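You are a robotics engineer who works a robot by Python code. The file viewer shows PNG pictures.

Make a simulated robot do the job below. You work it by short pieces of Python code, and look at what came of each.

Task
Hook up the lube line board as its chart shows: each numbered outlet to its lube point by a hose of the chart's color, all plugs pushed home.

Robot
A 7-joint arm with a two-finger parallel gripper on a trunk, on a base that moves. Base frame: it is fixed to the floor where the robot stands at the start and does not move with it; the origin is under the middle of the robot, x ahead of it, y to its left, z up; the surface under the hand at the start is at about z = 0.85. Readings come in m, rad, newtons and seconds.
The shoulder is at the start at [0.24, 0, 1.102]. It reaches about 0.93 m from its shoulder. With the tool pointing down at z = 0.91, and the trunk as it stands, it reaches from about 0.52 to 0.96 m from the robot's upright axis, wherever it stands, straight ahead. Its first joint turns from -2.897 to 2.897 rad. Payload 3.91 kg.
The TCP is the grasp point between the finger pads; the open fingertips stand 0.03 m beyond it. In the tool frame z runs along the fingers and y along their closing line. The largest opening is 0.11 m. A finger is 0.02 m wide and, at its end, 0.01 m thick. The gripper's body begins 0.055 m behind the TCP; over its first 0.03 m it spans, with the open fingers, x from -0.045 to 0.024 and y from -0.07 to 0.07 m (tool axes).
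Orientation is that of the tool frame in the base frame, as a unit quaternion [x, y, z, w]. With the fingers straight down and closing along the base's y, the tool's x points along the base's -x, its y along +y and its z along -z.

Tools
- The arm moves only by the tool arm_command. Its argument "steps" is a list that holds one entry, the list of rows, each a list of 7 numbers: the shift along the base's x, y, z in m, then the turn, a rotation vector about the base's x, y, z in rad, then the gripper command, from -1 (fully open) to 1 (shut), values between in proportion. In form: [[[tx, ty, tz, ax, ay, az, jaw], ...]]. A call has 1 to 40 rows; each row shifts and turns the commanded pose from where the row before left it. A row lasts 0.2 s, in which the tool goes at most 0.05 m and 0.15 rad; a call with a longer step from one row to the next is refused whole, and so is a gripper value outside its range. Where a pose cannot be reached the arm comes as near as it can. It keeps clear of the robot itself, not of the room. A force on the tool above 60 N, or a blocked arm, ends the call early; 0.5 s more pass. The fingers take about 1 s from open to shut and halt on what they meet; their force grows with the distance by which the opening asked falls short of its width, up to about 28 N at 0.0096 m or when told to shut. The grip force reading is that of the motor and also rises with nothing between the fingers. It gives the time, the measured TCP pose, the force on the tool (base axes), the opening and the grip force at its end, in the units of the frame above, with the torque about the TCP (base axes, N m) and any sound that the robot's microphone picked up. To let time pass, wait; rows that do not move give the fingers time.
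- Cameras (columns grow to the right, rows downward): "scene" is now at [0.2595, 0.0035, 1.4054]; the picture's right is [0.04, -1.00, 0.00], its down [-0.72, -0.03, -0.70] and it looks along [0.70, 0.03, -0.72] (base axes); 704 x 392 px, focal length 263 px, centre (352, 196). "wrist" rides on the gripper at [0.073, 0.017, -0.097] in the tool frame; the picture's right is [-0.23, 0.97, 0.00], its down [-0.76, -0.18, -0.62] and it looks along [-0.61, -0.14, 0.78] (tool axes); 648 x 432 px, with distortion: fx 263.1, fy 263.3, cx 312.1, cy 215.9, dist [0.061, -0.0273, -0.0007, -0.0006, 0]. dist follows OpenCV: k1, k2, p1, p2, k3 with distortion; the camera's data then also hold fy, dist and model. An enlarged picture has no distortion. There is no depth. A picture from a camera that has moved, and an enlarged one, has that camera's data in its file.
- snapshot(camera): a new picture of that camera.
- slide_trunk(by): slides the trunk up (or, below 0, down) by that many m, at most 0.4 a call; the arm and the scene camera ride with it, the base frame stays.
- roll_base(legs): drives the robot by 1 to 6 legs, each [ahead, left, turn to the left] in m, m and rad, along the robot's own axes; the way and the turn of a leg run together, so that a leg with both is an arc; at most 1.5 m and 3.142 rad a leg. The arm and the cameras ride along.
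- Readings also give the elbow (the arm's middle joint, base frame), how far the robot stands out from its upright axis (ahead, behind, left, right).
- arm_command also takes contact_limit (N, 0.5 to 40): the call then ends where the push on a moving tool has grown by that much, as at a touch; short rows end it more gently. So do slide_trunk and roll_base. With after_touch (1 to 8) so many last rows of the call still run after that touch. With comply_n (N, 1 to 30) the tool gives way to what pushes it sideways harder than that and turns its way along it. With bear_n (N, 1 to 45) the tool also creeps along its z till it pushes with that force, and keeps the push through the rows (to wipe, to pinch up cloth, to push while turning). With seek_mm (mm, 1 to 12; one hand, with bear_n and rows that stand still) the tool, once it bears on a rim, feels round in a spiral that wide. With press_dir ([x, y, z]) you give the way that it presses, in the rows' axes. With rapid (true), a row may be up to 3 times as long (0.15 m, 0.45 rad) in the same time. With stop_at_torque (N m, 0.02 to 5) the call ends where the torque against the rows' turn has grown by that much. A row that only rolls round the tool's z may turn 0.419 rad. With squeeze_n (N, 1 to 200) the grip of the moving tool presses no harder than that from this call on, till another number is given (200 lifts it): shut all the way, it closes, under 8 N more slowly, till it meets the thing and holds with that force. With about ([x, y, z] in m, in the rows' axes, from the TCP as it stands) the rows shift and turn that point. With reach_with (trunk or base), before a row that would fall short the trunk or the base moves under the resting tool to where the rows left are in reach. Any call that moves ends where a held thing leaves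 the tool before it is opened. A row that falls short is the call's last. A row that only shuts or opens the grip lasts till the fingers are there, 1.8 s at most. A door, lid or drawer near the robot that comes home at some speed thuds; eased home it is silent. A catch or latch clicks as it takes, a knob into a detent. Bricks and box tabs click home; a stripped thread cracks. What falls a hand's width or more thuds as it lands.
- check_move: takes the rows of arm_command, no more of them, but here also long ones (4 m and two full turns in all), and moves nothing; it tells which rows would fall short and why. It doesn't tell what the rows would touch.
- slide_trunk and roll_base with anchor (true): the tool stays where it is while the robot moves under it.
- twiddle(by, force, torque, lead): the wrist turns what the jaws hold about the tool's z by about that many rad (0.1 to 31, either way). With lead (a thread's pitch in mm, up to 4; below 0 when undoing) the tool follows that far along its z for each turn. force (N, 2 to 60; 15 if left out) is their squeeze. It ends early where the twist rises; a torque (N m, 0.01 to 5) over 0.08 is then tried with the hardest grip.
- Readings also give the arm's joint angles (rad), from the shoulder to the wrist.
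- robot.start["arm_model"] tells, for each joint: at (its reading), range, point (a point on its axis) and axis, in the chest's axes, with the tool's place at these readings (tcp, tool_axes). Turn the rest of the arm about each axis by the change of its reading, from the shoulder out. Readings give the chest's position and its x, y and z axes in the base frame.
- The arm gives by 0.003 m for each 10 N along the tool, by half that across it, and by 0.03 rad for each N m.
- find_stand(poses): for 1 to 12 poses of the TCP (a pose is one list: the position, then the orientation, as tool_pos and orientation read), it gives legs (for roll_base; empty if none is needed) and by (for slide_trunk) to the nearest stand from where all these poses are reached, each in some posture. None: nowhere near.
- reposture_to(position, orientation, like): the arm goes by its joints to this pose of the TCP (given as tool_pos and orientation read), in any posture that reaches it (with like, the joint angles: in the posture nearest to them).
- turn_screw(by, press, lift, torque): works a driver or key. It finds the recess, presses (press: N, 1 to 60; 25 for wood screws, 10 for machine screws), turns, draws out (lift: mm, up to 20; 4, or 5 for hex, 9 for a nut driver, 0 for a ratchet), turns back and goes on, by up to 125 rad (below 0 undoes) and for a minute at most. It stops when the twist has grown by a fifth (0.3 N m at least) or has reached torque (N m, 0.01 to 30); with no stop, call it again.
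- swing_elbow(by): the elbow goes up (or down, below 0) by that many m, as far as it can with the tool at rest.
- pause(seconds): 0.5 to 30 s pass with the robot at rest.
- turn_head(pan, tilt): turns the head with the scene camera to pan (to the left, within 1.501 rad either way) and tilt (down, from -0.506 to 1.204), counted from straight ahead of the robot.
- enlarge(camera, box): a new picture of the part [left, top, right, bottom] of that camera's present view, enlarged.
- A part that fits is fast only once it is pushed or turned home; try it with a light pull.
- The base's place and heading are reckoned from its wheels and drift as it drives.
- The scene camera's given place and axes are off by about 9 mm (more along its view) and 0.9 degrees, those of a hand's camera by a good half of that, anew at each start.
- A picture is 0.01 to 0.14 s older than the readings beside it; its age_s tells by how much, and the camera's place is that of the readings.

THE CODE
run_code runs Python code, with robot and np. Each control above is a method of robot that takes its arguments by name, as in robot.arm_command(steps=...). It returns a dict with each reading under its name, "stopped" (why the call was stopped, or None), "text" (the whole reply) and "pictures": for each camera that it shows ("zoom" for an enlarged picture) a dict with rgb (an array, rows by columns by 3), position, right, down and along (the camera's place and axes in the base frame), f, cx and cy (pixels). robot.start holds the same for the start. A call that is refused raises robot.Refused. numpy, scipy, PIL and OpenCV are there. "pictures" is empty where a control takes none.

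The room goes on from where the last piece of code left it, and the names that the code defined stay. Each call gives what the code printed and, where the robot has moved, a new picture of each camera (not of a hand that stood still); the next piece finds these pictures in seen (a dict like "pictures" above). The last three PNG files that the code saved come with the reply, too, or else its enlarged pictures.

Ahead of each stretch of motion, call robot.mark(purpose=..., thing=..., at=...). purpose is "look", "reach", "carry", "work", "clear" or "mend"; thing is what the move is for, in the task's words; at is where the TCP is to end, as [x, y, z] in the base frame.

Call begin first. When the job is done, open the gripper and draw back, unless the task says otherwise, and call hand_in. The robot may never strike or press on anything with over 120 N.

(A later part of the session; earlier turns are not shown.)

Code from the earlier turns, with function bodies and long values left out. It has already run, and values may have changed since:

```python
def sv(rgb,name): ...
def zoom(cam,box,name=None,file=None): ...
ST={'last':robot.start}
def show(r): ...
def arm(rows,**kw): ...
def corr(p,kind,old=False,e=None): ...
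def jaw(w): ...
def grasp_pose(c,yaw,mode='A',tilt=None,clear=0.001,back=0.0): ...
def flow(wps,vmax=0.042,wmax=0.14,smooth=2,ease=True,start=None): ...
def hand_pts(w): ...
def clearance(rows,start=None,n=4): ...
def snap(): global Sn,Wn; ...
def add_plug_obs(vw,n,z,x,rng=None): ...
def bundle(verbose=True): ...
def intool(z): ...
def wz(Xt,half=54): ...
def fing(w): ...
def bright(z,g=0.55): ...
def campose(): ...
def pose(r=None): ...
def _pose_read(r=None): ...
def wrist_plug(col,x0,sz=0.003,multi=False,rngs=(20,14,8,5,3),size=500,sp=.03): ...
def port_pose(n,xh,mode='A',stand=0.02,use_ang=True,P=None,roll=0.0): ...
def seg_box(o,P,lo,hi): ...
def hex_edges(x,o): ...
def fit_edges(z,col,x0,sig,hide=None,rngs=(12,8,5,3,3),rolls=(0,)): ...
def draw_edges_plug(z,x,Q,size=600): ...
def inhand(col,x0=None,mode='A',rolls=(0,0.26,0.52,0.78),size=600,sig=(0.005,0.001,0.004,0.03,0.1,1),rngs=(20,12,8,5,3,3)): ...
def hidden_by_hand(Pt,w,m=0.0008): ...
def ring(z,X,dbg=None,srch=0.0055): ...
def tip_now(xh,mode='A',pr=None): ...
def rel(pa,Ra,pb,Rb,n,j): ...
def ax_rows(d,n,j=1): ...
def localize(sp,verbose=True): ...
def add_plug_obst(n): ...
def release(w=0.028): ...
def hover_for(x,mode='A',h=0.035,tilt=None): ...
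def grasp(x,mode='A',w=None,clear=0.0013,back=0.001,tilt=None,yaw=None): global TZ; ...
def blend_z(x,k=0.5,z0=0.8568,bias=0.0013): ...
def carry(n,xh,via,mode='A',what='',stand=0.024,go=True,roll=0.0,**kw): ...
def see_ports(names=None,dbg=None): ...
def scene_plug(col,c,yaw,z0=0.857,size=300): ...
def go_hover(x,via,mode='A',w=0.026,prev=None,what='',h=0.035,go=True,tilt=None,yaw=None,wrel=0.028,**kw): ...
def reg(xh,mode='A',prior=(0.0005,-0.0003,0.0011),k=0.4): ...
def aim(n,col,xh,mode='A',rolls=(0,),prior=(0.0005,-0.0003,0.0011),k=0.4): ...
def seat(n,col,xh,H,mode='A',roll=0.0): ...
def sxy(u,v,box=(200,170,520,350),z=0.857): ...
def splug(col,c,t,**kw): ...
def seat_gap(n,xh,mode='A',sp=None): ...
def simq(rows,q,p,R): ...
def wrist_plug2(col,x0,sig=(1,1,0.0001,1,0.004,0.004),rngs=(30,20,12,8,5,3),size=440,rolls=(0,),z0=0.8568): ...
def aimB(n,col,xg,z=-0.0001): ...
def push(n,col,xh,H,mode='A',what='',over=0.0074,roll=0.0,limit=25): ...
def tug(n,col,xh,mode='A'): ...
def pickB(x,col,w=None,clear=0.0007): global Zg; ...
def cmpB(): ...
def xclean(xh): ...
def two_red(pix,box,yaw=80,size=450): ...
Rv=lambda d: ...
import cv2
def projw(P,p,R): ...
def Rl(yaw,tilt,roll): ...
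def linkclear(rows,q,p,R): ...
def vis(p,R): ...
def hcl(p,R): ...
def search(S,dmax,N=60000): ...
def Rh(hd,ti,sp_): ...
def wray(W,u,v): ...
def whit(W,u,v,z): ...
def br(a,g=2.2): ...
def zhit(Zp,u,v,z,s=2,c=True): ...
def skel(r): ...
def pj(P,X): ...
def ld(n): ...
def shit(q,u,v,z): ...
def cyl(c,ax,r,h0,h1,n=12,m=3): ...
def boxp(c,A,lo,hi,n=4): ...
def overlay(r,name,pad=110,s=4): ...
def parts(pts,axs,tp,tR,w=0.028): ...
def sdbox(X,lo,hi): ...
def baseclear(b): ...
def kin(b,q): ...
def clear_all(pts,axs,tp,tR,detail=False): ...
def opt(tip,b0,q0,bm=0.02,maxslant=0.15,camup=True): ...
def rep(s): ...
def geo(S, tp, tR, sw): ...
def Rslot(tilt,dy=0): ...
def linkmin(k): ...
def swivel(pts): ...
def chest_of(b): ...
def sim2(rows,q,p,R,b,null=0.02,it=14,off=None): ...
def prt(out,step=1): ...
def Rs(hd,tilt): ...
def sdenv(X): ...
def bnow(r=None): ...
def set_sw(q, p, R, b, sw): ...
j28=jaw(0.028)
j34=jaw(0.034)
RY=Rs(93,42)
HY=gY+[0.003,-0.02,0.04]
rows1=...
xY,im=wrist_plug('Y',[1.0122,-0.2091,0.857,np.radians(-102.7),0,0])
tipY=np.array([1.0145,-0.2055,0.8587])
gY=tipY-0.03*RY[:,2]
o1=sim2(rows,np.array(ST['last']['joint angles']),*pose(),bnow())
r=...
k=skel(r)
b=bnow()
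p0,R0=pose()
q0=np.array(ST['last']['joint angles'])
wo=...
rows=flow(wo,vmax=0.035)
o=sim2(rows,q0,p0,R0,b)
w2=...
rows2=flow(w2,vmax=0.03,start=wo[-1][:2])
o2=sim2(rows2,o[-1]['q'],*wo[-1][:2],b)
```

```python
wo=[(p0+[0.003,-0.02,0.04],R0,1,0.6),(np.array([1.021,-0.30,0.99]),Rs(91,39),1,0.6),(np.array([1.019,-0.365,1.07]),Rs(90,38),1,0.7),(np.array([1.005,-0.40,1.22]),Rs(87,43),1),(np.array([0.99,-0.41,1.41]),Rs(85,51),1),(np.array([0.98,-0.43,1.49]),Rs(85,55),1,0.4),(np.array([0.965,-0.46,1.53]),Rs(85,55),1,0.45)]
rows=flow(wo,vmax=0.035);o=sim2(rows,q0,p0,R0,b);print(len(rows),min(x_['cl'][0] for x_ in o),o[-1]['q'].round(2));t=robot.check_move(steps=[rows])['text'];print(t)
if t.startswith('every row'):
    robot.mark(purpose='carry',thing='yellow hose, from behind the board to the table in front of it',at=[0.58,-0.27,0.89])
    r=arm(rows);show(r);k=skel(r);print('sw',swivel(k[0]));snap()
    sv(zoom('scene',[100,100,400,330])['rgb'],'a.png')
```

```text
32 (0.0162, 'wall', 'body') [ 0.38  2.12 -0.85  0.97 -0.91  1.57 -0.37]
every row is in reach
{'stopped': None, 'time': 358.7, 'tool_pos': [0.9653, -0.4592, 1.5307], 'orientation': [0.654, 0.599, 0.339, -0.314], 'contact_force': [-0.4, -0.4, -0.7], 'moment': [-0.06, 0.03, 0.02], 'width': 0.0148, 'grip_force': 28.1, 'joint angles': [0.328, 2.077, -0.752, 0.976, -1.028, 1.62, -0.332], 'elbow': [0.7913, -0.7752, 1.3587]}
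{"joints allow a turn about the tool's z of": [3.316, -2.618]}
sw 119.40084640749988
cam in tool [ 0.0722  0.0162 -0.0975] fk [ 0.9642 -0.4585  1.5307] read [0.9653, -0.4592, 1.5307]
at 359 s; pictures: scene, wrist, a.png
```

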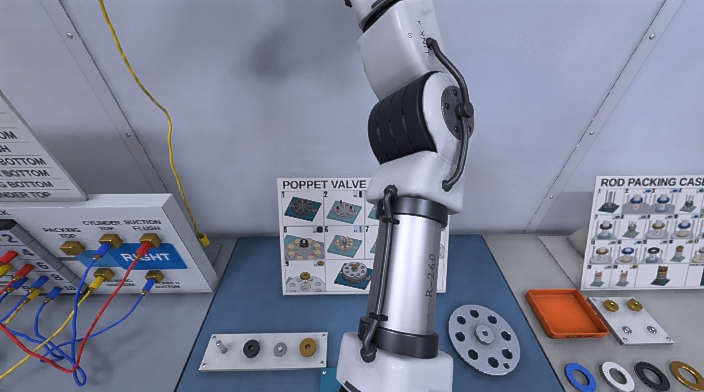

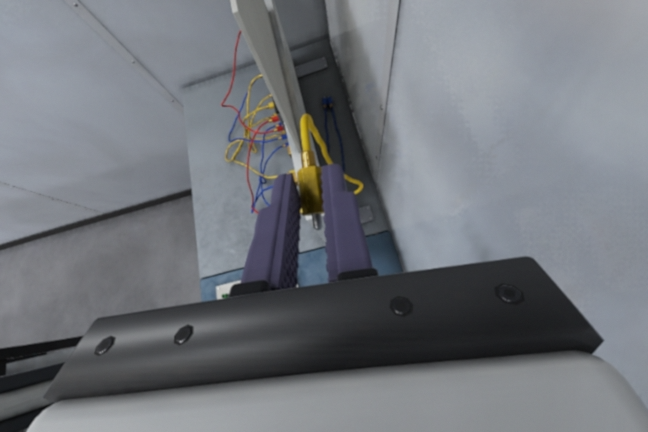

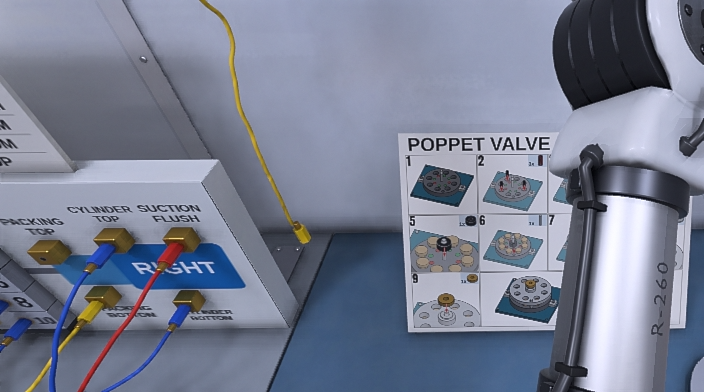

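```python
q=corr(Sn,'S')
def sray(q,u,v): return q['along']+(u-q['cx'])/q['f']*q['right']+(v-q['cy'])/q['f']*q['down']
for u,v in [(207,247),(172,160),(165,115),(125,55)]:
    d=sray(q,u,v);print([(q['position']+d*(xx-q['position'][0])/d[0]).round(3).tolist() for xx in (0.94,0.97,1.0)])
Zc=zoom('wrist',[180,60,420,300]);sv(cv2.resize(br(Zc['rgb'],1.5),None,fx=2,fy=2,interpolation=cv2.INTER_CUBIC),'a.png')
Wc=corr(Wn,'W');print('red loop',whit(Wc,252,211,0.86),'yellow loops',whit(Wc,225,155,0.853),'table front',whit(Wc,190,190,0.85),'bend',whit(Wc,362,188,1.25))
```

```text
[[0.94, -0.359, 0.989], [0.97, -0.334, 0.953], [1.0, -0.309, 0.917]]
[[0.94, -0.379, 1.229], [0.97, -0.355, 1.211], [1.0, -0.332, 1.193]]
[[0.94, -0.403, 1.313], [0.97, -0.382, 1.301], [1.0, -0.36, 1.289]]
[[0.94, -0.386, 1.399], [0.97, -0.363, 1.393], [1.0, -0.341, 1.387]]
red loop [ 0.6916 -0.1754  0.86  ] yellow loops [0.6226 0.0659 0.853 ] table front [ 0.474  -0.0299  0.85  ] bend [ 1.0189 -0.3475  1.25  ]
at 362 s; pictures: a.png
```

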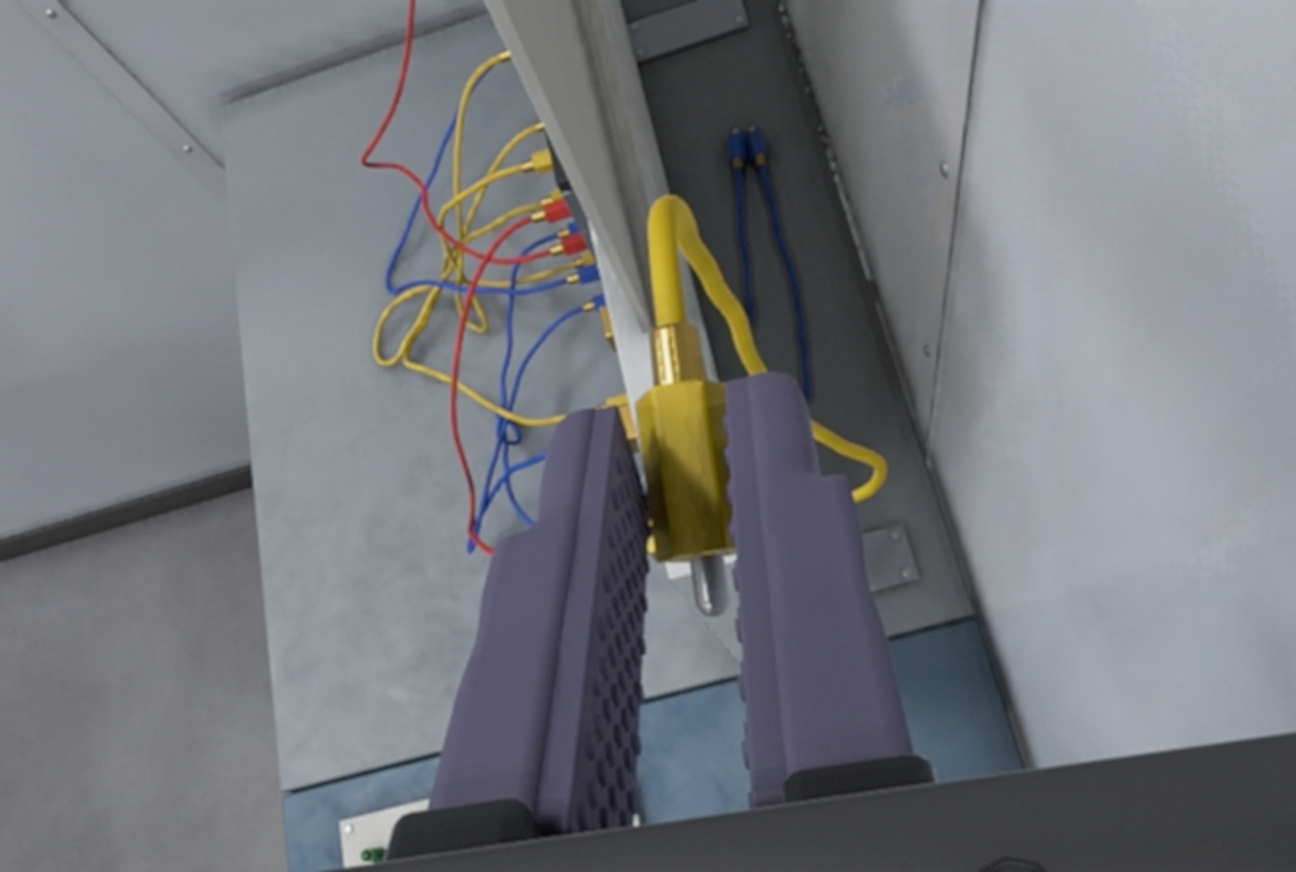

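```python
b=bnow();p0,R0=pose();q0=np.array(ST['last']['joint angles'])
w2=[(np.array([0.955,-0.525,1.535]),Rs(86,55),1,0.6),(np.array([0.83,-0.525,1.54]),Rs(88,55),1),(np.array([0.71,-0.465,1.525]),Rs(90,53),1),(np.array([0.635,-0.41,1.47]),Rs(90,50),1,0.7)]
rows=flow(w2,vmax=0.025,smooth=3);o=sim2(rows,q0,p0,R0,b);prt(o,5);t=robot.check_move(steps=[rows])['text'];print(len(rows),t)
if t.startswith('every row'):
    r=arm(rows);show(r);k=skel(r);print('sw',swivel(k[0]));snap()
```

```text
0 [ 0.964 -0.464  1.531] sw 120 e 0.000 [ 0.34  2.07 -0.74  0.98 -1.03  1.63 -0.33] [(0.0794, 'wall', 'body'), (0.0989, 'wall', 'cam')]
5 [ 0.943 -0.52   1.535] sw 127 e 0.000 [ 0.45  2.03 -0.64  1.06 -1.    1.7  -0.31] [(0.0999, 'wall', 'body'), (0.1188, 'wall', 'wcyl')]
10 [ 0.828 -0.52   1.538] sw 128 e 0.000 [ 0.57  2.   -0.5   1.42 -0.9   1.64 -0.05] [(0.1588, 'valve', 'upper'), (0.2139, 'wall', 'body')]
15 [ 0.719 -0.469  1.524] sw 117 e 0.000 [ 0.55  2.05 -0.44  1.66 -0.87  1.53  0.2 ] [(0.1603, 'valve', 'upper'), (0.2203, 'items', 'upper')]
20 [ 0.653 -0.423  1.483] sw 101 e 0.000 [ 0.48  2.09 -0.46  1.84 -0.9   1.43  0.4 ] [(0.1612, 'valve', 'upper'), (0.2213, 'items', 'upper')]
23 [ 0.635 -0.41   1.47 ] sw 96 e 0.000 [ 0.44  2.1  -0.47  1.89 -0.93  1.41  0.47] [(0.1614, 'valve', 'upper'), (0.2215, 'items', 'upper')]
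24 every row is in reach
{'stopped': None, 'time': 370.6, 'tool_pos': [0.6338, -0.4078, 1.4688], 'orientation': [0.641, 0.64, 0.301, -0.299], 'contact_force': [-0.1, 0.3, 0.0], 'moment': [0.02, 0.01, 0.03], 'width': 0.0148, 'grip_force': 27.9, 'joint angles': [0.323, 2.049, -0.449, 1.894, -1.03, 1.499, 0.534], 'elbow': [0.7916, -0.7804, 1.3576]}
{"joints allow a turn about the tool's z of": [2.618, -3.665]}
sw 103.66745922557466
cam in tool [ 0.0729  0.0172 -0.0977] fk [ 0.6343 -0.4077  1.4686] read [0.6338, -0.4078, 1.4688]
at 371 s; pictures: scene, wrist
```

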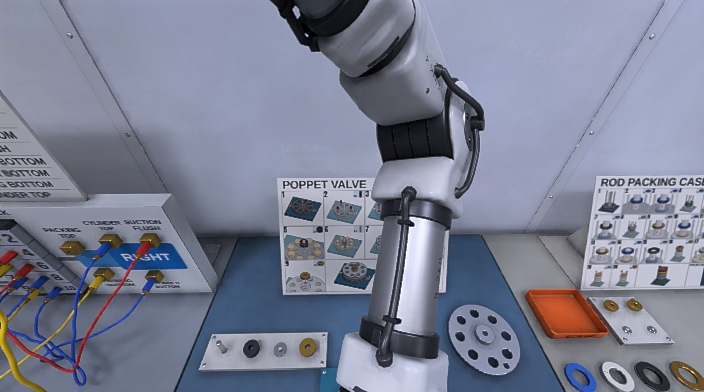

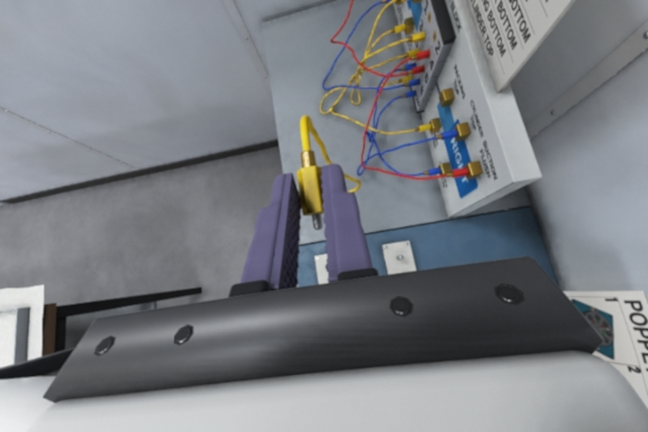

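```python
b=bnow();p0,R0=pose();q0=np.array(ST['last']['joint angles'])
w3=[(np.array([0.635,-0.40,1.43]),Rs(90,50),1,0.7),(np.array([0.635,-0.17,1.20]),Rs(90,46),1),(np.array([0.60,-0.115,1.13]),Rs(90,44),1),(np.array([0.56,-0.125,1.07]),Rs(90,42),1),(np.array([0.555,-0.245,0.925]),Rs(90,42),1),(np.array([0.555,-0.26,0.897]),Rs(90,42),1,0.6)]
rows=flow(w3,vmax=0.028,smooth=2);o=sim2(rows,q0,p0,R0,b);prt(o,4);t=robot.check_move(steps=[rows])['text'];print(len(rows),t)
if t.startswith('every row') and min(x_['cl'][0][0] for x_ in o)>0.02:
    r=arm(rows);show(r);k=skel(r);print('sw',swivel(k[0]));snap()
```

```text
0 [ 0.634 -0.408  1.465] sw 104 e 0.000 [ 0.32  2.04 -0.45  1.91 -1.04  1.5   0.54] [(0.1596, 'valve', 'upper'), (0.2197, 'items', 'upper')]
4 [ 0.635 -0.364  1.394] sw 97 e 0.000 [ 0.26  1.96 -0.6   2.07 -1.16  1.38  0.61] [(0.1576, 'valve', 'upper'), (0.2178, 'items', 'upper')]
8 [ 0.635 -0.287  1.317] sw 89 e 0.000 [ 0.12  1.94 -0.86  2.12 -1.37  1.25  0.69] [(0.1566, 'valve', 'upper'), (0.2073, 'wall', 'ecyl')]
12 [ 0.635 -0.209  1.239] sw 86 e 0.000 [-0.06  1.88 -1.12  2.08 -1.6   1.16  0.75] [(0.1556, 'valve', 'upper'), (0.1976, 'pchart', 'ecyl')]
16 [ 0.615 -0.139  1.16 ] sw 85 e 0.000 [-0.26  1.81 -1.34  1.98 -1.8   1.1   0.82] [(0.1553, 'valve', 'upper'), (0.1725, 'board', 'link4')]
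20 [ 0.566 -0.127  1.074] sw 85 e 0.000 [-0.39  1.73 -1.49  2.02 -2.    1.11  0.99] [(0.1502, 'RSF', 'link4'), (0.1504, 'board', 'link4')]
24 [ 0.557 -0.192  0.989] sw 86 e 0.000 [-0.29  1.61 -1.65  2.25 -2.25  1.11  1.15] [(0.141, 'pchart', 'ecyl'), (0.15, 'table', 'body2')]
28 [ 0.555 -0.252  0.911] sw 89 e 0.000 [-0.18  1.48 -1.86  2.4  -2.54  1.12  1.24] [(0.0649, 'items', 'body2'), (0.072, 'table', 'body2')]
30 [ 0.555 -0.26   0.897] sw 90 e 0.000 [-0.16  1.45 -1.9   2.41 -2.59  1.12  1.24] [(0.0501, 'items', 'body2'), (0.0578, 'table', 'body2')]
31 every row is in reach
{'stopped': None, 'time': 379.0, 'tool_pos': [0.556, -0.2584, 0.8966], 'orientation': [0.66, 0.661, 0.25, -0.254], 'contact_force': [-0.4, -0.1, -0.2], 'moment': [-0.01, 0.01, 0.0], 'width': 0.0148, 'grip_force': 28.1, 'joint angles': [-0.178, 1.494, -1.915, 2.398, -2.583, 1.091, 1.279], 'elbow': [0.8434, -0.6016, 1.1209]}
{"joints allow a turn about the tool's z of": [2.793, -5.061]}
sw 86.89714501502262
cam in tool [ 0.0712  0.016  -0.0974] fk [ 0.5554 -0.2583  0.8963] read [0.556, -0.2584, 0.8966]
at 379 s; pictures: scene, wrist
```

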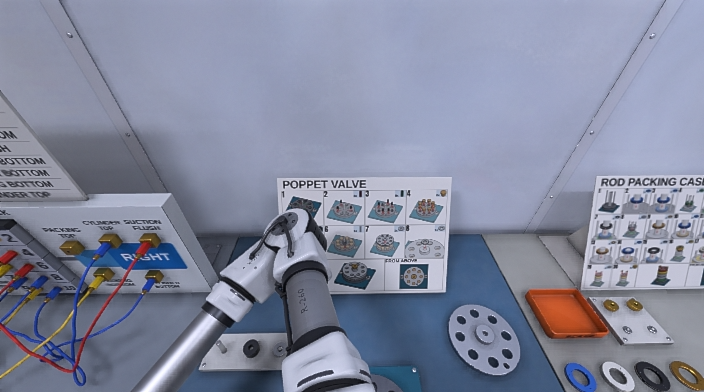

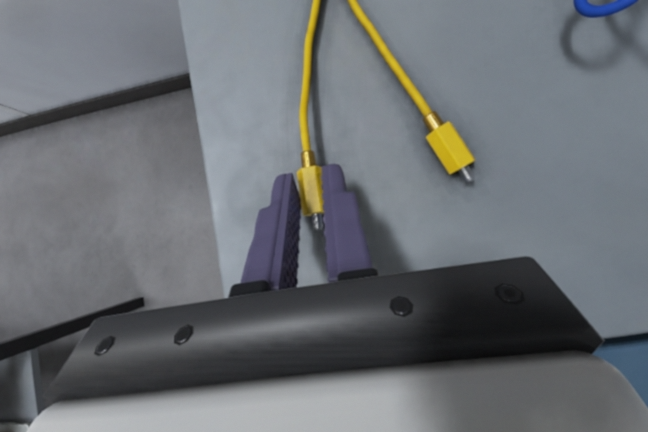

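```python
b=bnow();S=kin(b,ST['last']['joint angles'])[0][1];print(S)
SW=np.radians(np.arange(20,101,10))
for hd in (90,93):
  for tilt in (45,50,54,57,60):
    R=Rs(hd,tilt);corner=np.array([1.0187,-0.108,0.851]);tp=corner+0.01*R[:,0]-0.03*R[:,2]
    c=[(lambda k: linkmin(k) if k else np.nan)(geo(S,tp,R,s)) for s in SW];k=geo(S,tp,R,np.radians(50))
    print(hd,tilt,'D %.3f'%np.linalg.norm(tp-0.205*R[:,2]-S),(np.array(c)*1000).round(0),clear_all(*k,detail=3))
```

```text
[ 0.4971 -0.6969  1.1608]
90 45 D 0.690 [-19. -15. -11.  -8.  -7.  -7.  -6.  -5.  -5.] [(-0.0082, 'board', 'tube'), (-0.0009, 'board', 'fork'), (0.0167, 'board', 'body')]
90 50 D 0.684 [-12. -10.  -5.  -1.   1.  -0.  -1.  -2.  -3.] [(-0.0008, 'board', 'tube'), (0.0031, 'board', 'fork'), (0.0167, 'board', 'body')]
90 54 D 0.680 [-7. -2. -0.  1.  4.  3.  1. -1. -2.] [(0.001, 'board', 'tube'), (0.0078, 'board', 'fork'), (0.0167, 'board', 'body')]
90 57 D 0.678 [-3. -1.  2.  6.  9.  5.  3.  0. -1.] [(0.0065, 'board', 'tube'), (0.0122, 'board', 'fork'), (0.0167, 'board', 'body')]
90 60 D 0.677 [-2.  3.  8.  9. 11.  9.  5.  2.  0.] [(0.0091, 'board', 'tube'), (0.0125, 'board', 'fork'), (0.0132, 'table', 'body2')]
93 45 D 0.696 [-16. -13. -11.  -7.  -4.  -3.  -1.  -2.  -3.] [(-0.0074, 'board', 'tube'), (0.0067, 'board', 'fork'), (0.0167, 'wall', 'body')]
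93 50 D 0.691 [-9. -5. -2. -0.  1.  3.  5.  6.  6.] [(-0.0004, 'board', 'tube'), (0.0113, 'board', 'fork'), (0.0163, 'wall', 'body')]
93 54 D 0.688 [-4. -2.  2.  7.  9. 10. 10.  8.  7.] [(0.0068, 'board', 'tube'), (0.016, 'board', 'fork'), (0.016, 'wall', 'body')]
93 57 D 0.686 [-2.  4.  8. 10. 12. 14. 12. 10.  8.] [(0.0098, 'board', 'tube'), (0.0158, 'wall', 'body'), (0.0179, 'table', 'body2')]
93 60 D 0.685 [ 4.  8. 11. 14. 17. 18. 15. 13. 10.] [(0.0132, 'table', 'body2'), (0.014, 'board', 'tube'), (0.0157, 'wall', 'body')]
at 379 s; pictures: none, as the robot has not moved
```

```python
p0,R0=pose();q0=np.array(ST['last']['joint angles']);pr=p0-[0,0,0.012]
RB=Rs(93,61);cB=np.array([1.0187,-0.109,0.851]);gB=cB+0.01*RB[:,0]-0.03*RB[:,2];HB=gB+[0.001,-0.045,0.04];print(gB,HB)
for SPp,SPR in [(np.array([1.015,-0.36,1.06]),Rs(88,37)),(np.array([1.021,-0.31,1.02]),Rs(90,38)),(np.array([1.021,-0.28,0.99]),Rs(91,40))]:
    w4=[(pr+[0,-0.025,0.05],R0,j28),(np.array([0.62,-0.36,1.03]),Rs(85,40),j28),(np.array([0.80,-0.43,1.11]),Rs(80,37),j28),(np.array([0.96,-0.42,1.12]),Rs(82,36),j28),(np.array([1.015,-0.385,1.09]),Rs(88,36),j28,0.6),(SPp,SPR,j28,0.6)]
    rows=flow(w4,vmax=0.04,start=(pr,R0));o=sim2(rows,q0,pr,R0,b);print('A',len(rows),'sw',round(o[-1]['sw']),min(x_['cl'][0] for x_ in o[2:]),'links',round(min(linkmin(x_['k']) for x_ in o),4))
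    for sw in (60,50,42):
        q1=set_sw(o[-1]['q'],SPp,SPR,b,sw)
        w5=[(np.array([1.021,-0.27,0.98]),Rs(91,45),j28),(HB,Rs(93,58),j28),(gB,RB,j28)]
        rows5=flow(w5,vmax=0.02,start=(SPp,SPR));o5=sim2(rows5,q1,SPp,SPR,b)
        print('   sw',sw,'q2 %.2f'%q1[1],'end sw',round(o5[-1]['sw']),'links',round(min(linkmin(x_['k']) for x_ in o5),4),clear_all(*o5[-1]['k'],detail=4))
```

```text
[ 1.0198 -0.1304  0.8743] [ 1.0208 -0.1754  0.9143]
A 21 sw 97 (0.0265, 'wall', 'body') links 0.0392
   sw 60 q2 2.01 end sw 96 links 0.009 [(0.009, 'board', 'fork'), (0.0116, 'table', 'body2'), (0.0156, 'wall', 'body'), (0.0198, 'board', 'body')]
   sw 50 q2 2.13 end sw 89 links 0.0109 [(0.0109, 'board', 'fork'), (0.0116, 'table', 'body2'), (0.0156, 'wall', 'body'), (0.0198, 'board', 'body')]
   sw 42 q2 2.16 end sw 85 links 0.0125 [(0.0116, 'table', 'body2'), (0.0125, 'board', 'fork'), (0.0156, 'wall', 'body'), (0.0198, 'board', 'body')]
A 24 sw 98 (0.0176, 'board', 'body') links 0.0287
   sw 60 q2 1.94 end sw 93 links 0.0097 [(0.0097, 'board', 'fork'), (0.0116, 'table', 'body2'), (0.0156, 'wall', 'body'), (0.0198, 'board', 'body')]
   sw 50 q2 2.04 end sw 85 links 0.0121 [(0.0116, 'table', 'body2'), (0.0121, 'board', 'fork'), (0.0156, 'wall', 'body'), (0.0198, 'board', 'body')]
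   sw 42 q2 2.12 end sw 79 links 0.0147 [(0.0116, 'table', 'body2'), (0.0147, 'board', 'fork'), (0.0156, 'wall', 'body'), (0.0198, 'board', 'body')]
A 26 sw 99 (0.0161, 'board', 'body') links 0.0263
   sw 60 q2 1.88 end sw 91 links 0.0104 [(0.0104, 'board', 'fork'), (0.0116, 'table', 'body2'), (0.0156, 'wall', 'body'), (0.0198, 'board', 'body')]
   sw 50 q2 1.97 end sw 82 links 0.0133 [(0.0116, 'table', 'body2'), (0.0133, 'board', 'fork'), (0.0156, 'wall', 'body'), (0.0198, 'board', 'body')]
   sw 42 q2 2.05 end sw 75 links 0.0164 [(0.0116, 'table', 'body2'), (0.0156, 'wall', 'body'), (0.0164, 'board', 'fork'), (0.0198, 'board', 'body')]
at 379 s; pictures: none, as the robot has not moved
```

```python
r=arm([[0,0,-0.007,0,0,0,1],[0,0,-0.0045,0,0,0,1]]);print(r['contact_force'],r['tool_pos'])
robot.mark(purpose='clear',thing='yellow hose, laid on the table',at=[0.556,-0.285,0.935])
release();pr,R0=pose();q0=np.array(ST['last']['joint angles'])
SPp,SPR=np.array([1.0215,-0.28,0.99]),Rs(91,40)
w4=[(pr+[0,-0.025,0.05],R0,j28),(np.array([0.62,-0.36,1.03]),Rs(85,40),j28),(np.array([0.80,-0.43,1.11]),Rs(80,37),j28),(np.array([0.96,-0.425,1.12]),Rs(82,36),j28),(np.array([1.019,-0.39,1.09]),Rs(89,36),j28,0.6),(np.array([1.0215,-0.34,1.045]),Rs(90,37),j28,0.5),(SPp,SPR,j28,0.45)]
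rows=flow(w4,vmax=0.04);o=sim2(rows,q0,pr,R0,bnow());print(len(rows),'sw',round(o[-1]['sw']),min(x_['cl'][0] for x_ in o[2:]),'links',round(min(linkmin(x_['k']) for x_ in o),4))
t=robot.check_move(steps=[rows])['text'];print(t)
if t.startswith('every row'):
    robot.mark(purpose='reach',thing='blue hose behind the lube line board',at=list(map(float,gB)))
    r=arm(rows);show(r);k=skel(r);print('sw',swivel(k[0]),clear_all(*k,detail=5));snap()
```

```text
[0.2, 1.0, -1.1] [0.5556, -0.259, 0.8858]
28 sw 100 (0.018, 'wall', 'body') links 0.0258
would fall short: row 4, 5, 6, 7 (row 4: joint 4 at its end (1 is at the shoulder); short by 0.021 m and 0.017 rad; another posture of the arm reaches the last pose; with reach_with the robot looks for a place from which the rows are in reach)
at 380 s; pictures: scene, wrist
```

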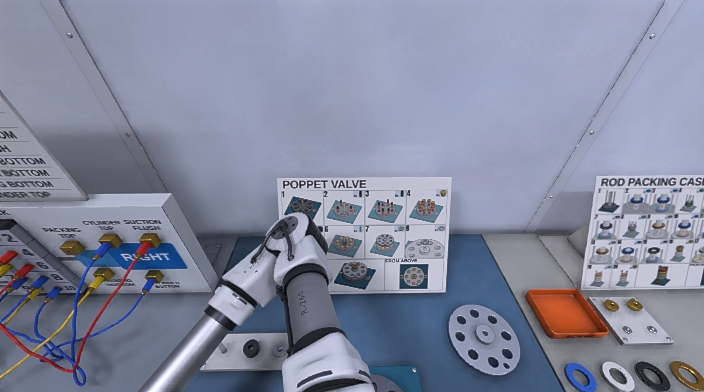

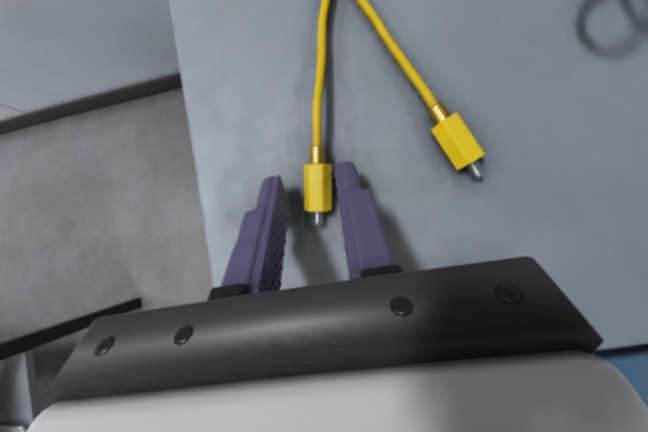

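```python
w4=[(pr+[0.003,-0.01,0.05],R0,j28),(np.array([0.66,-0.315,1.03]),Rs(85,38),j28),(np.array([0.81,-0.42,1.11]),Rs(80,36),j28),(np.array([0.96,-0.425,1.12]),Rs(82,36),j28),(np.array([1.019,-0.39,1.09]),Rs(89,36),j28,0.6),(np.array([1.0215,-0.34,1.045]),Rs(90,37),j28,0.5),(SPp,SPR,j28,0.45)]
rows=flow(w4,vmax=0.04);o=sim2(rows,q0,pr,R0,bnow());print(len(rows),'sw',round(o[-1]['sw']),min(x_['cl'][0] for x_ in o[2:]),'links',round(min(linkmin(x_['k']) for x_ in o),4))
t=robot.check_move(steps=[rows])['text'];print(t)
if t.startswith('every row'):
    robot.mark(purpose='reach',thing='blue hose behind the lube line board',at=list(map(float,gB)))
    r=arm(rows);show(r);k=skel(r);print('sw',swivel(k[0]),clear_all(*k,detail=5));snap()
```

```text
27 sw 99 (0.018, 'wall', 'body') links 0.0258
every row is in reach
{'stopped': None, 'time': 386.1, 'tool_pos': [1.0202, -0.2795, 0.9883], 'orientation': [0.66, 0.669, 0.242, -0.24], 'contact_force': [-0.4, -0.1, 0.2], 'moment': [0.01, 0.02, 0.01], 'width': 0.0287, 'grip_force': 0.0, 'joint angles': [0.192, 1.485, -1.52, 1.391, -1.367, 0.967, -0.482], 'elbow': [0.8563, -0.7328, 1.1372]}
{"joints allow a turn about the tool's z of": [4.363, -2.443]}
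sw 95.37112755772999 [(0.0179, 'board', 'body'), (0.0203, 'wall', 'body'), (0.0287, 'wall', 'wcyl'), (0.0416, 'wall', 'cam'), (0.0422, 'board', 'flange')]
cam in tool [ 0.0719  0.0183 -0.0967] fk [ 1.02   -0.2789  0.9892] read [1.0202, -0.2795, 0.9883]
at 386 s; pictures: scene, wrist
```

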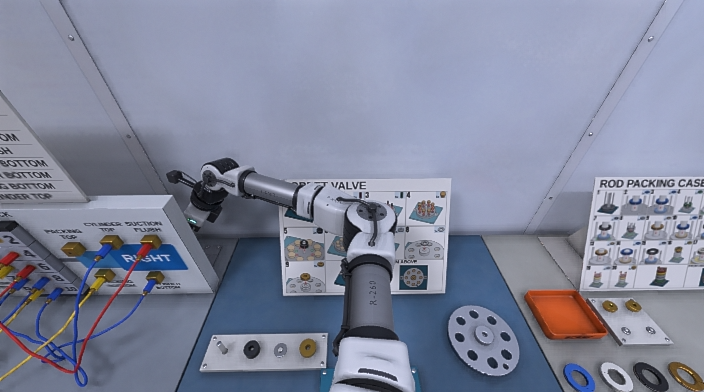

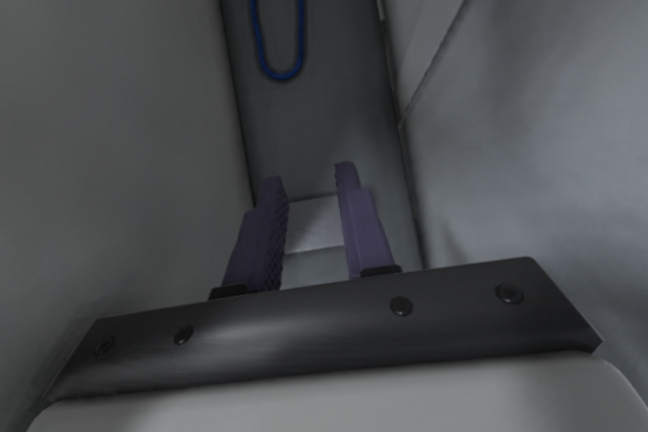

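```python
Za=zoom('wrist',[205,0,355,100]);sv(cv2.resize(br(Za['rgb'],2.4),None,fx=2,fy=2,interpolation=cv2.INTER_CUBIC),'a.png')
Wc=corr(Wn,'W')
for nm,u,v,z in [('apex',281,77,0.852),('far',301,55,0.852),('far2',302,20,0.852),('near',261,50,0.852),('board',252,207,0.85),('board2',220,5,0.85),('tback',398,125,0.85)]: print(nm,whit(Wc,u,v,z).round(4))
b=bnow();p0,R0=pose();q0=np.array(ST['last']['joint angles'])
for sw in (80,65,50,40):
    q1=set_sw(q0,p0,R0,b,sw);print(sw,q1.round(2),clear_all(*kin(b,q1),detail=3))
dz=kin(b,q1)[0][3][2]-kin(b,q0)[0][3][2];print(dz)
r=robot.swing_elbow(by=float(dz));ST['last']=r;show(r);k=skel(r);print('sw',swivel(k[0]),clear_all(*k,detail=4))
p0,R0=pose();q0=np.array(r['joint angles'])
HB=gB+[0.001,-0.035,0.03]
w5=[(np.array([1.021,-0.24,0.955]),Rs(92,49),j28),(HB,Rs(93,60),j28,0.7)]
rows5=flow(w5,vmax=0.02);o5=sim2(rows5,q0,p0,R0,bnow());prt(o5,1);print(robot.check_move(steps=[rows5])['text'])
```

```text
apex [ 0.9952 -0.1331  0.852 ]
far [ 1.0185 -0.1167  0.852 ]
far2 [ 1.0249 -0.0838  0.852 ]
near [ 0.9794 -0.1022  0.852 ]
board [ 0.9433 -0.2561  0.85  ]
board2 [ 0.944  -0.0457  0.85  ]
tback [ 1.099  -0.2033  0.85  ]
80 [ 0.19  1.65 -1.73  1.39 -1.11  0.8  -0.56] [(0.0186, 'wall', 'body'), (0.0195, 'board', 'body'), (0.0264, 'wall', 'wcyl')]
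65 [ 0.14  1.82 -1.94  1.39 -0.8   0.67 -0.71] [(0.0186, 'wall', 'body'), (0.0195, 'board', 'body'), (0.0261, 'wall', 'wcyl')]
50 [ 0.06  1.96 -2.16  1.39 -0.41  0.57 -0.95] [(0.0186, 'wall', 'body'), (0.0195, 'board', 'body'), (0.0277, 'wall', 'wcyl')]
40 [-0.02  2.05 -2.33  1.39 -0.1   0.54 -1.15] [(0.0186, 'wall', 'body'), (0.0195, 'board', 'body'), (0.0311, 'wall', 'wcyl')]
0.173817665261911
{'stopped': None, 'time': 388.0, 'tool_pos': [1.0205, -0.2798, 0.9888], 'orientation': [0.659, 0.671, 0.239, -0.243], 'contact_force': [0.9, -0.1, 0.1], 'moment': [0.0, 0.01, 0.0], 'width': 0.0287, 'grip_force': 0.0, 'joint angles': [-0.003, 2.037, -2.297, 1.382, -0.155, 0.56, -1.108], 'elbow': [0.8301, -0.6698, 1.3087]}
sw 41.92566527393811 [(0.0186, 'wall', 'body'), (0.0191, 'board', 'body'), (0.0294, 'wall', 'wcyl'), (0.04, 'wall', 'cam')]
0 [ 1.021 -0.276  0.986] sw 43 e 0.000 [ 0.    2.01 -2.28  1.38 -0.18  0.55 -1.1 ] [(0.0187, 'wall', 'body'), (0.0189, 'board', 'body')]
1 [ 1.021 -0.267  0.978] sw 46 e 0.000 [ 0.01  1.97 -2.24  1.36 -0.2   0.53 -1.12] [(0.0182, 'wall', 'body'), (0.0191, 'board', 'body')]
2 [ 1.021 -0.253  0.966] sw 50 e 0.000 [ 0.01  1.9  -2.2   1.34 -0.21  0.5  -1.15] [(0.0174, 'wall', 'body'), (0.0195, 'board', 'body')]
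3 [ 1.021 -0.24   0.956] sw 54 e 0.000 [ 0.01  1.83 -2.16  1.3  -0.22  0.48 -1.18] [(0.0167, 'wall', 'body'), (0.0199, 'board', 'body')]
4 [ 1.021 -0.228  0.947] sw 57 e 0.000 [ 0.    1.78 -2.13  1.27 -0.23  0.47 -1.21] [(0.0163, 'wall', 'body'), (0.0201, 'board', 'body')]
5 [ 1.021 -0.218  0.94 ] sw 59 e 0.000 [-0.01  1.73 -2.11  1.24 -0.25  0.47 -1.23] [(0.016, 'wall', 'body'), (0.0202, 'board', 'body')]
6 [ 1.021 -0.207  0.933] sw 62 e 0.000 [-0.02  1.69 -2.08  1.21 -0.25  0.47 -1.25] [(0.0157, 'wall', 'body'), (0.0203, 'board', 'body')]
7 [ 1.021 -0.196  0.925] sw 64 e 0.000 [-0.04  1.64 -2.06  1.17 -0.26  0.47 -1.27] [(0.0154, 'wall', 'body'), (0.0204, 'board', 'body')]
8 [ 1.021 -0.186  0.918] sw 67 e 0.000 [-0.06  1.6  -2.03  1.13 -0.27  0.47 -1.3 ] [(0.0152, 'wall', 'body'), (0.0205, 'board', 'body')]
9 [ 1.021 -0.175  0.911] sw 69 e 0.000 [-0.08  1.55 -2.    1.08 -0.28  0.47 -1.33] [(0.0149, 'wall', 'body'), (0.0206, 'board', 'body')]
10 [ 1.021 -0.168  0.906] sw 71 e 0.000 [-0.09  1.52 -1.97  1.05 -0.28  0.48 -1.35] [(0.0147, 'wall', 'body'), (0.0207, 'board', 'body')]
11 [ 1.021 -0.165  0.904] sw 72 e 0.000 [-0.1   1.51 -1.96  1.04 -0.29  0.48 -1.36] [(0.0146, 'wall', 'body'), (0.0208, 'board', 'body')]
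every row is in reach
at 388 s; pictures: scene, wrist, a.png
```

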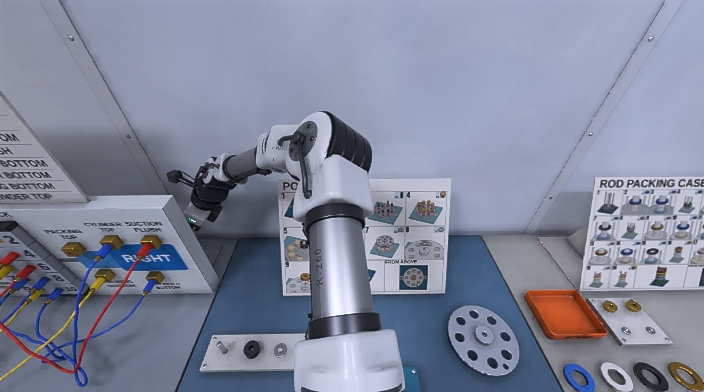

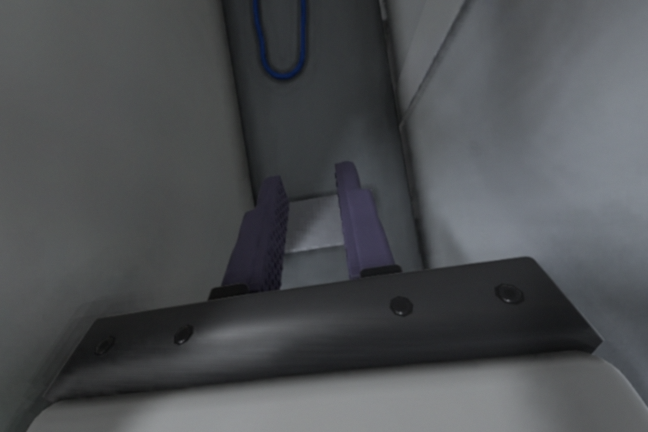

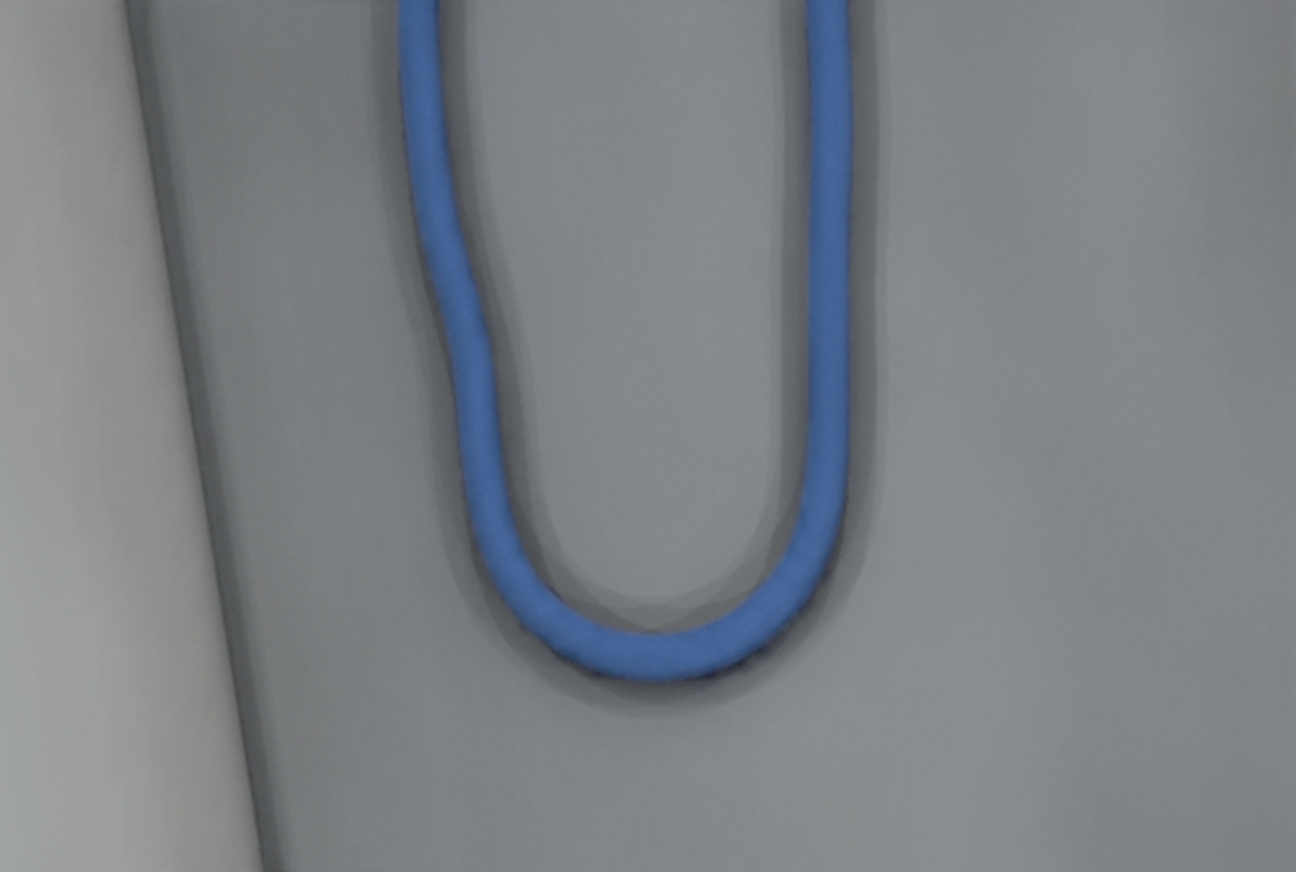

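```python
w5=[(np.array([1.0205,-0.24,0.955]),Rs(92,49),j28),(HB-[0.001,0,0],Rs(93,60),j28,0.7)]
rows5=flow(w5,vmax=0.017)
r=arm(rows5);show(r);k=skel(r);print('sw',swivel(k[0]),clear_all(*k,detail=6));snap()
Za=zoom('wrist',[220,90,400,210]);sv(cv2.resize(br(Za['rgb'],2.2),None,fx=2,fy=2,interpolation=cv2.INTER_CUBIC),'a.png')
sv(cv2.resize(zoom('scene',[150,150,330,300])['rgb'],None,fx=2,fy=2,interpolation=cv2.INTER_CUBIC),'b.png')
```

```text
{'stopped': None, 'time': 391.0, 'tool_pos': [1.0202, -0.1663, 0.9047], 'orientation': [0.597, 0.628, 0.345, -0.361], 'contact_force': [0.0, -0.1, -0.4], 'moment': [-0.02, -0.03, 0.0], 'width': 0.0287, 'grip_force': 0.2, 'joint angles': [-0.093, 1.518, -1.967, 1.054, -0.283, 0.469, -1.353], 'elbow': [0.8524, -0.6318, 1.1319]}
{"joints allow a turn about the tool's z of": [4.887, -2.094]}
sw 71.57771669110197 [(0.0153, 'wall', 'body'), (0.0203, 'board', 'body'), (0.0261, 'board', 'fork'), (0.0295, 'wall', 'wcyl'), (0.0345, 'pchart', 'link4'), (0.0356, 'wall', 'flange')]
cam in tool [ 0.0722  0.0162 -0.0959] fk [ 1.0207 -0.1649  0.9042] read [1.0202, -0.1663, 0.9047]
at 391 s; pictures: scene, wrist, a.png, b.png
```

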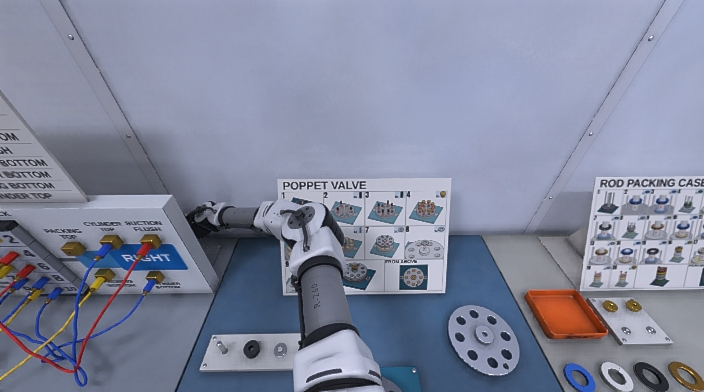

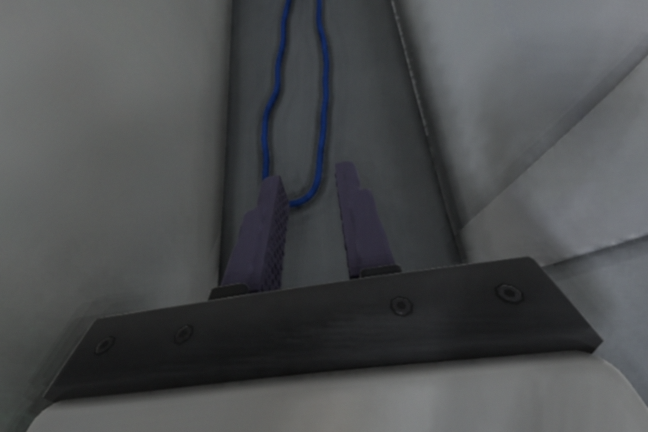

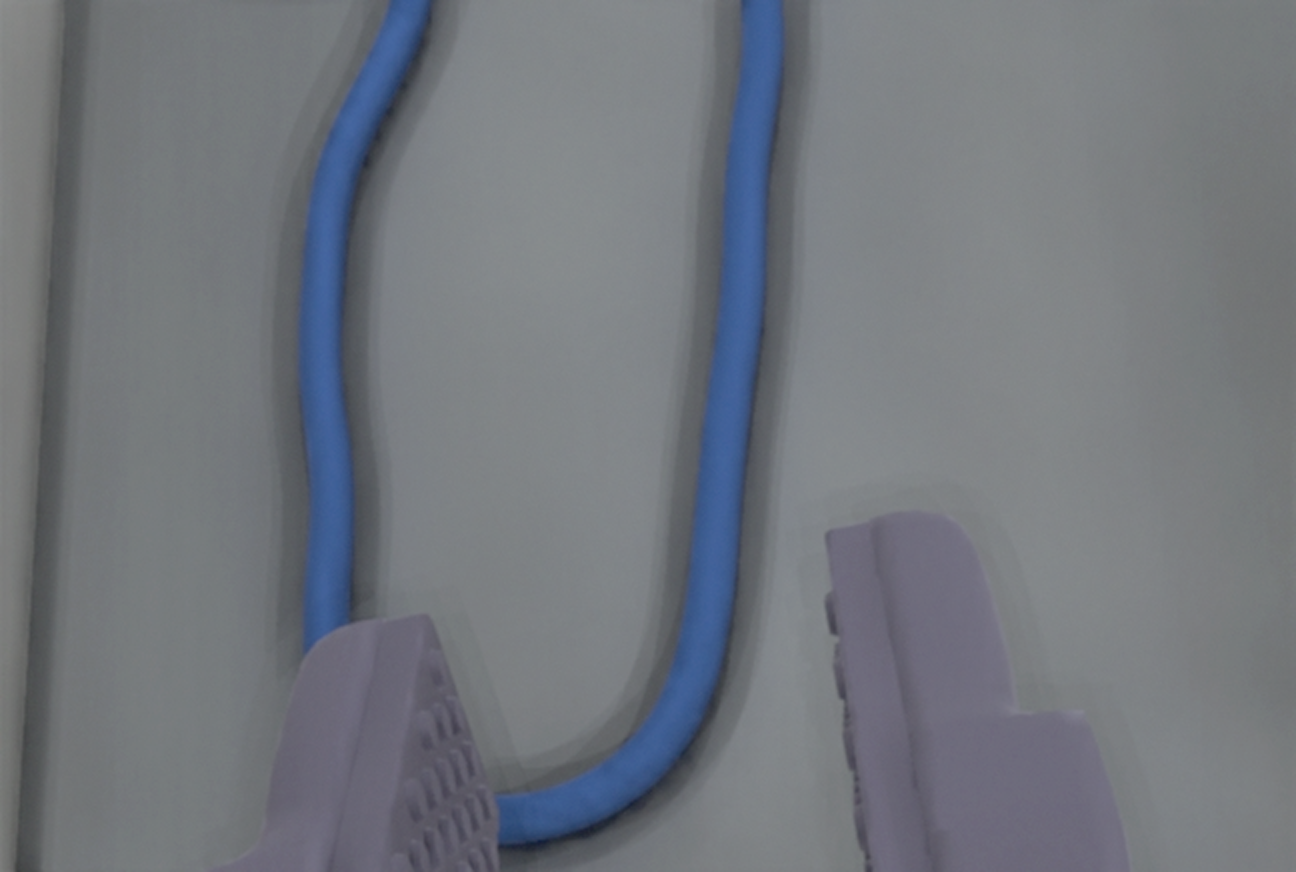

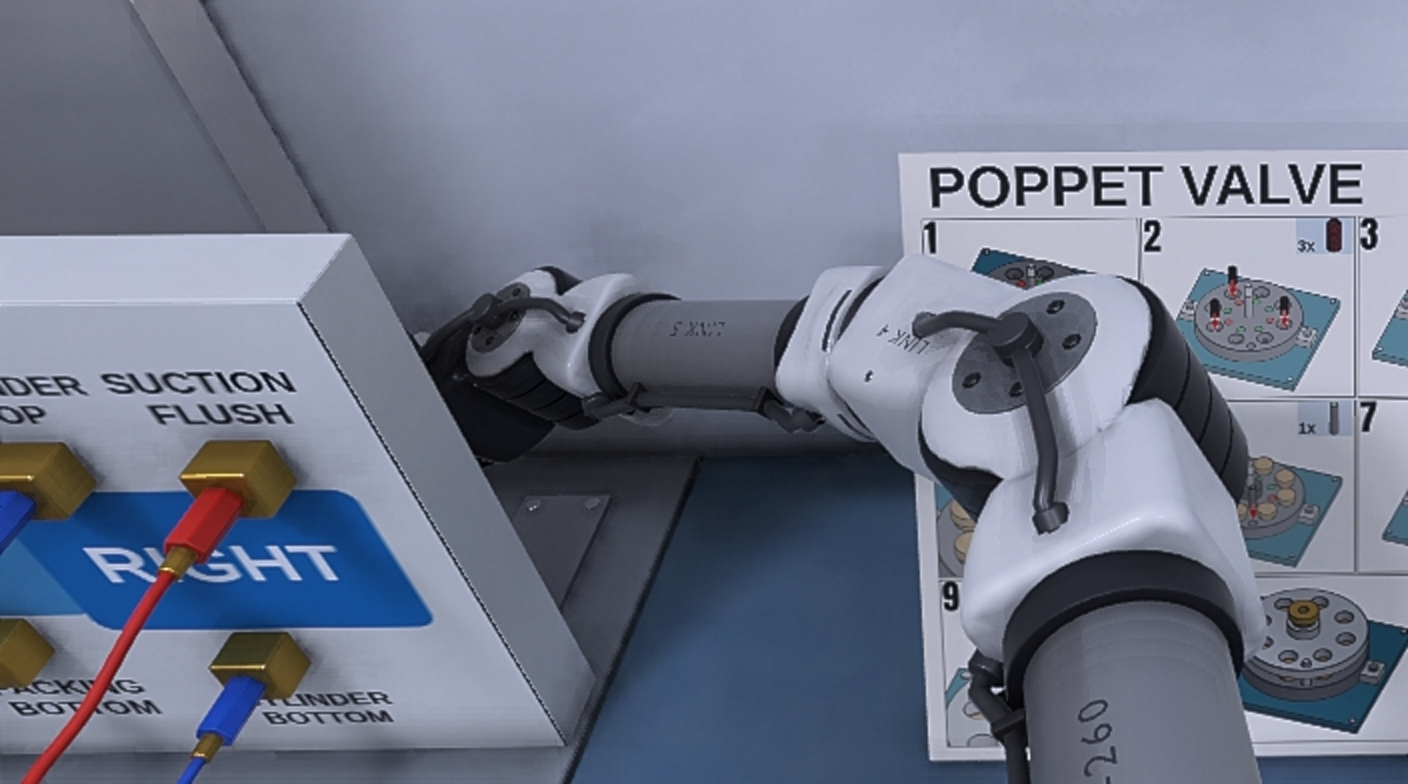

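```python
for u,v in [(730,400),(720,500),(711,600),(698,680),(660,750),(600,800),(520,820)]: print(zhit(Za,u,v,0.852).round(4))
p0,R0=pose();RB=Rs(93,60);cB=np.array([1.0192,-0.108,0.8525]);gB=cB+0.01*RB[:,0]-0.03*RB[:,2]
rows=flow([(gB+[0.0,-0.008,0.012],RB,j28),(gB,RB,j28,0.5)],vmax=0.014,smooth=1)
o=sim2(rows,np.array(ST['last']['joint angles']),p0,R0,bnow());print(len(rows),o[-1]['sw'],clear_all(*o[-1]['k'],detail=6))
r=arm(rows,contact_limit=4);show(r);k=skel(r);print('sw',swivel(k[0]),clear_all(*k,detail=5));snap()
p,R=pose();print('corners',p+0.03*R[:,2]-0.01*R[:,0]+0.014*R[:,1],p+0.03*R[:,2]-0.01*R[:,0]-0.014*R[:,1])
Za=zoom('wrist',[240,130,390,230]);sv(cv2.resize(br(Za['rgb'],2.2),None,fx=2,fy=2,interpolation=cv2.INTER_CUBIC),'a.png')
```

```text
[ 1.0226 -0.0891  0.852 ]
[ 1.0206 -0.1011  0.852 ]
[ 1.0187 -0.1126  0.852 ]
[ 1.0167 -0.1214  0.852 ]
[ 1.0124 -0.1284  0.852 ]
[ 1.0061 -0.1328  0.852 ]
[ 0.998  -0.1338  0.852 ]
6 75.1093857963253 [(0.0147, 'table', 'body2'), (0.0152, 'wall', 'body'), (0.0156, 'board', 'fork'), (0.019, 'board', 'tube'), (0.0202, 'board', 'body'), (0.0297, 'wall', 'wcyl')]
{'stopped': None, 'time': 393.3, 'tool_pos': [1.0206, -0.1274, 0.8772], 'orientation': [0.596, 0.628, 0.343, -0.364], 'contact_force': [0.6, -0.3, 0.1], 'moment': [-0.02, 0.01, 0.04], 'width': 0.0287, 'grip_force': 0.0, 'joint angles': [-0.234, 1.428, -1.927, 0.827, -0.288, 0.538, -1.389], 'elbow': [0.8353, -0.5844, 1.0988]}
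{"joints allow a turn about the tool's z of": [4.887, -1.92]}
sw 74.39046903853583 [(0.0133, 'wall', 'body'), (0.0154, 'table', 'body2'), (0.0179, 'board', 'fork'), (0.0194, 'board', 'tube'), (0.022, 'board', 'body')]
cam in tool [ 0.0714  0.0178 -0.0967] fk [ 1.0218 -0.1274  0.877 ] read [1.0206, -0.1274, 0.8772]
corners [ 1.0343 -0.107   0.8524] [ 1.0064 -0.1085  0.8524]
at 393 s; pictures: scene, wrist, a.png
```

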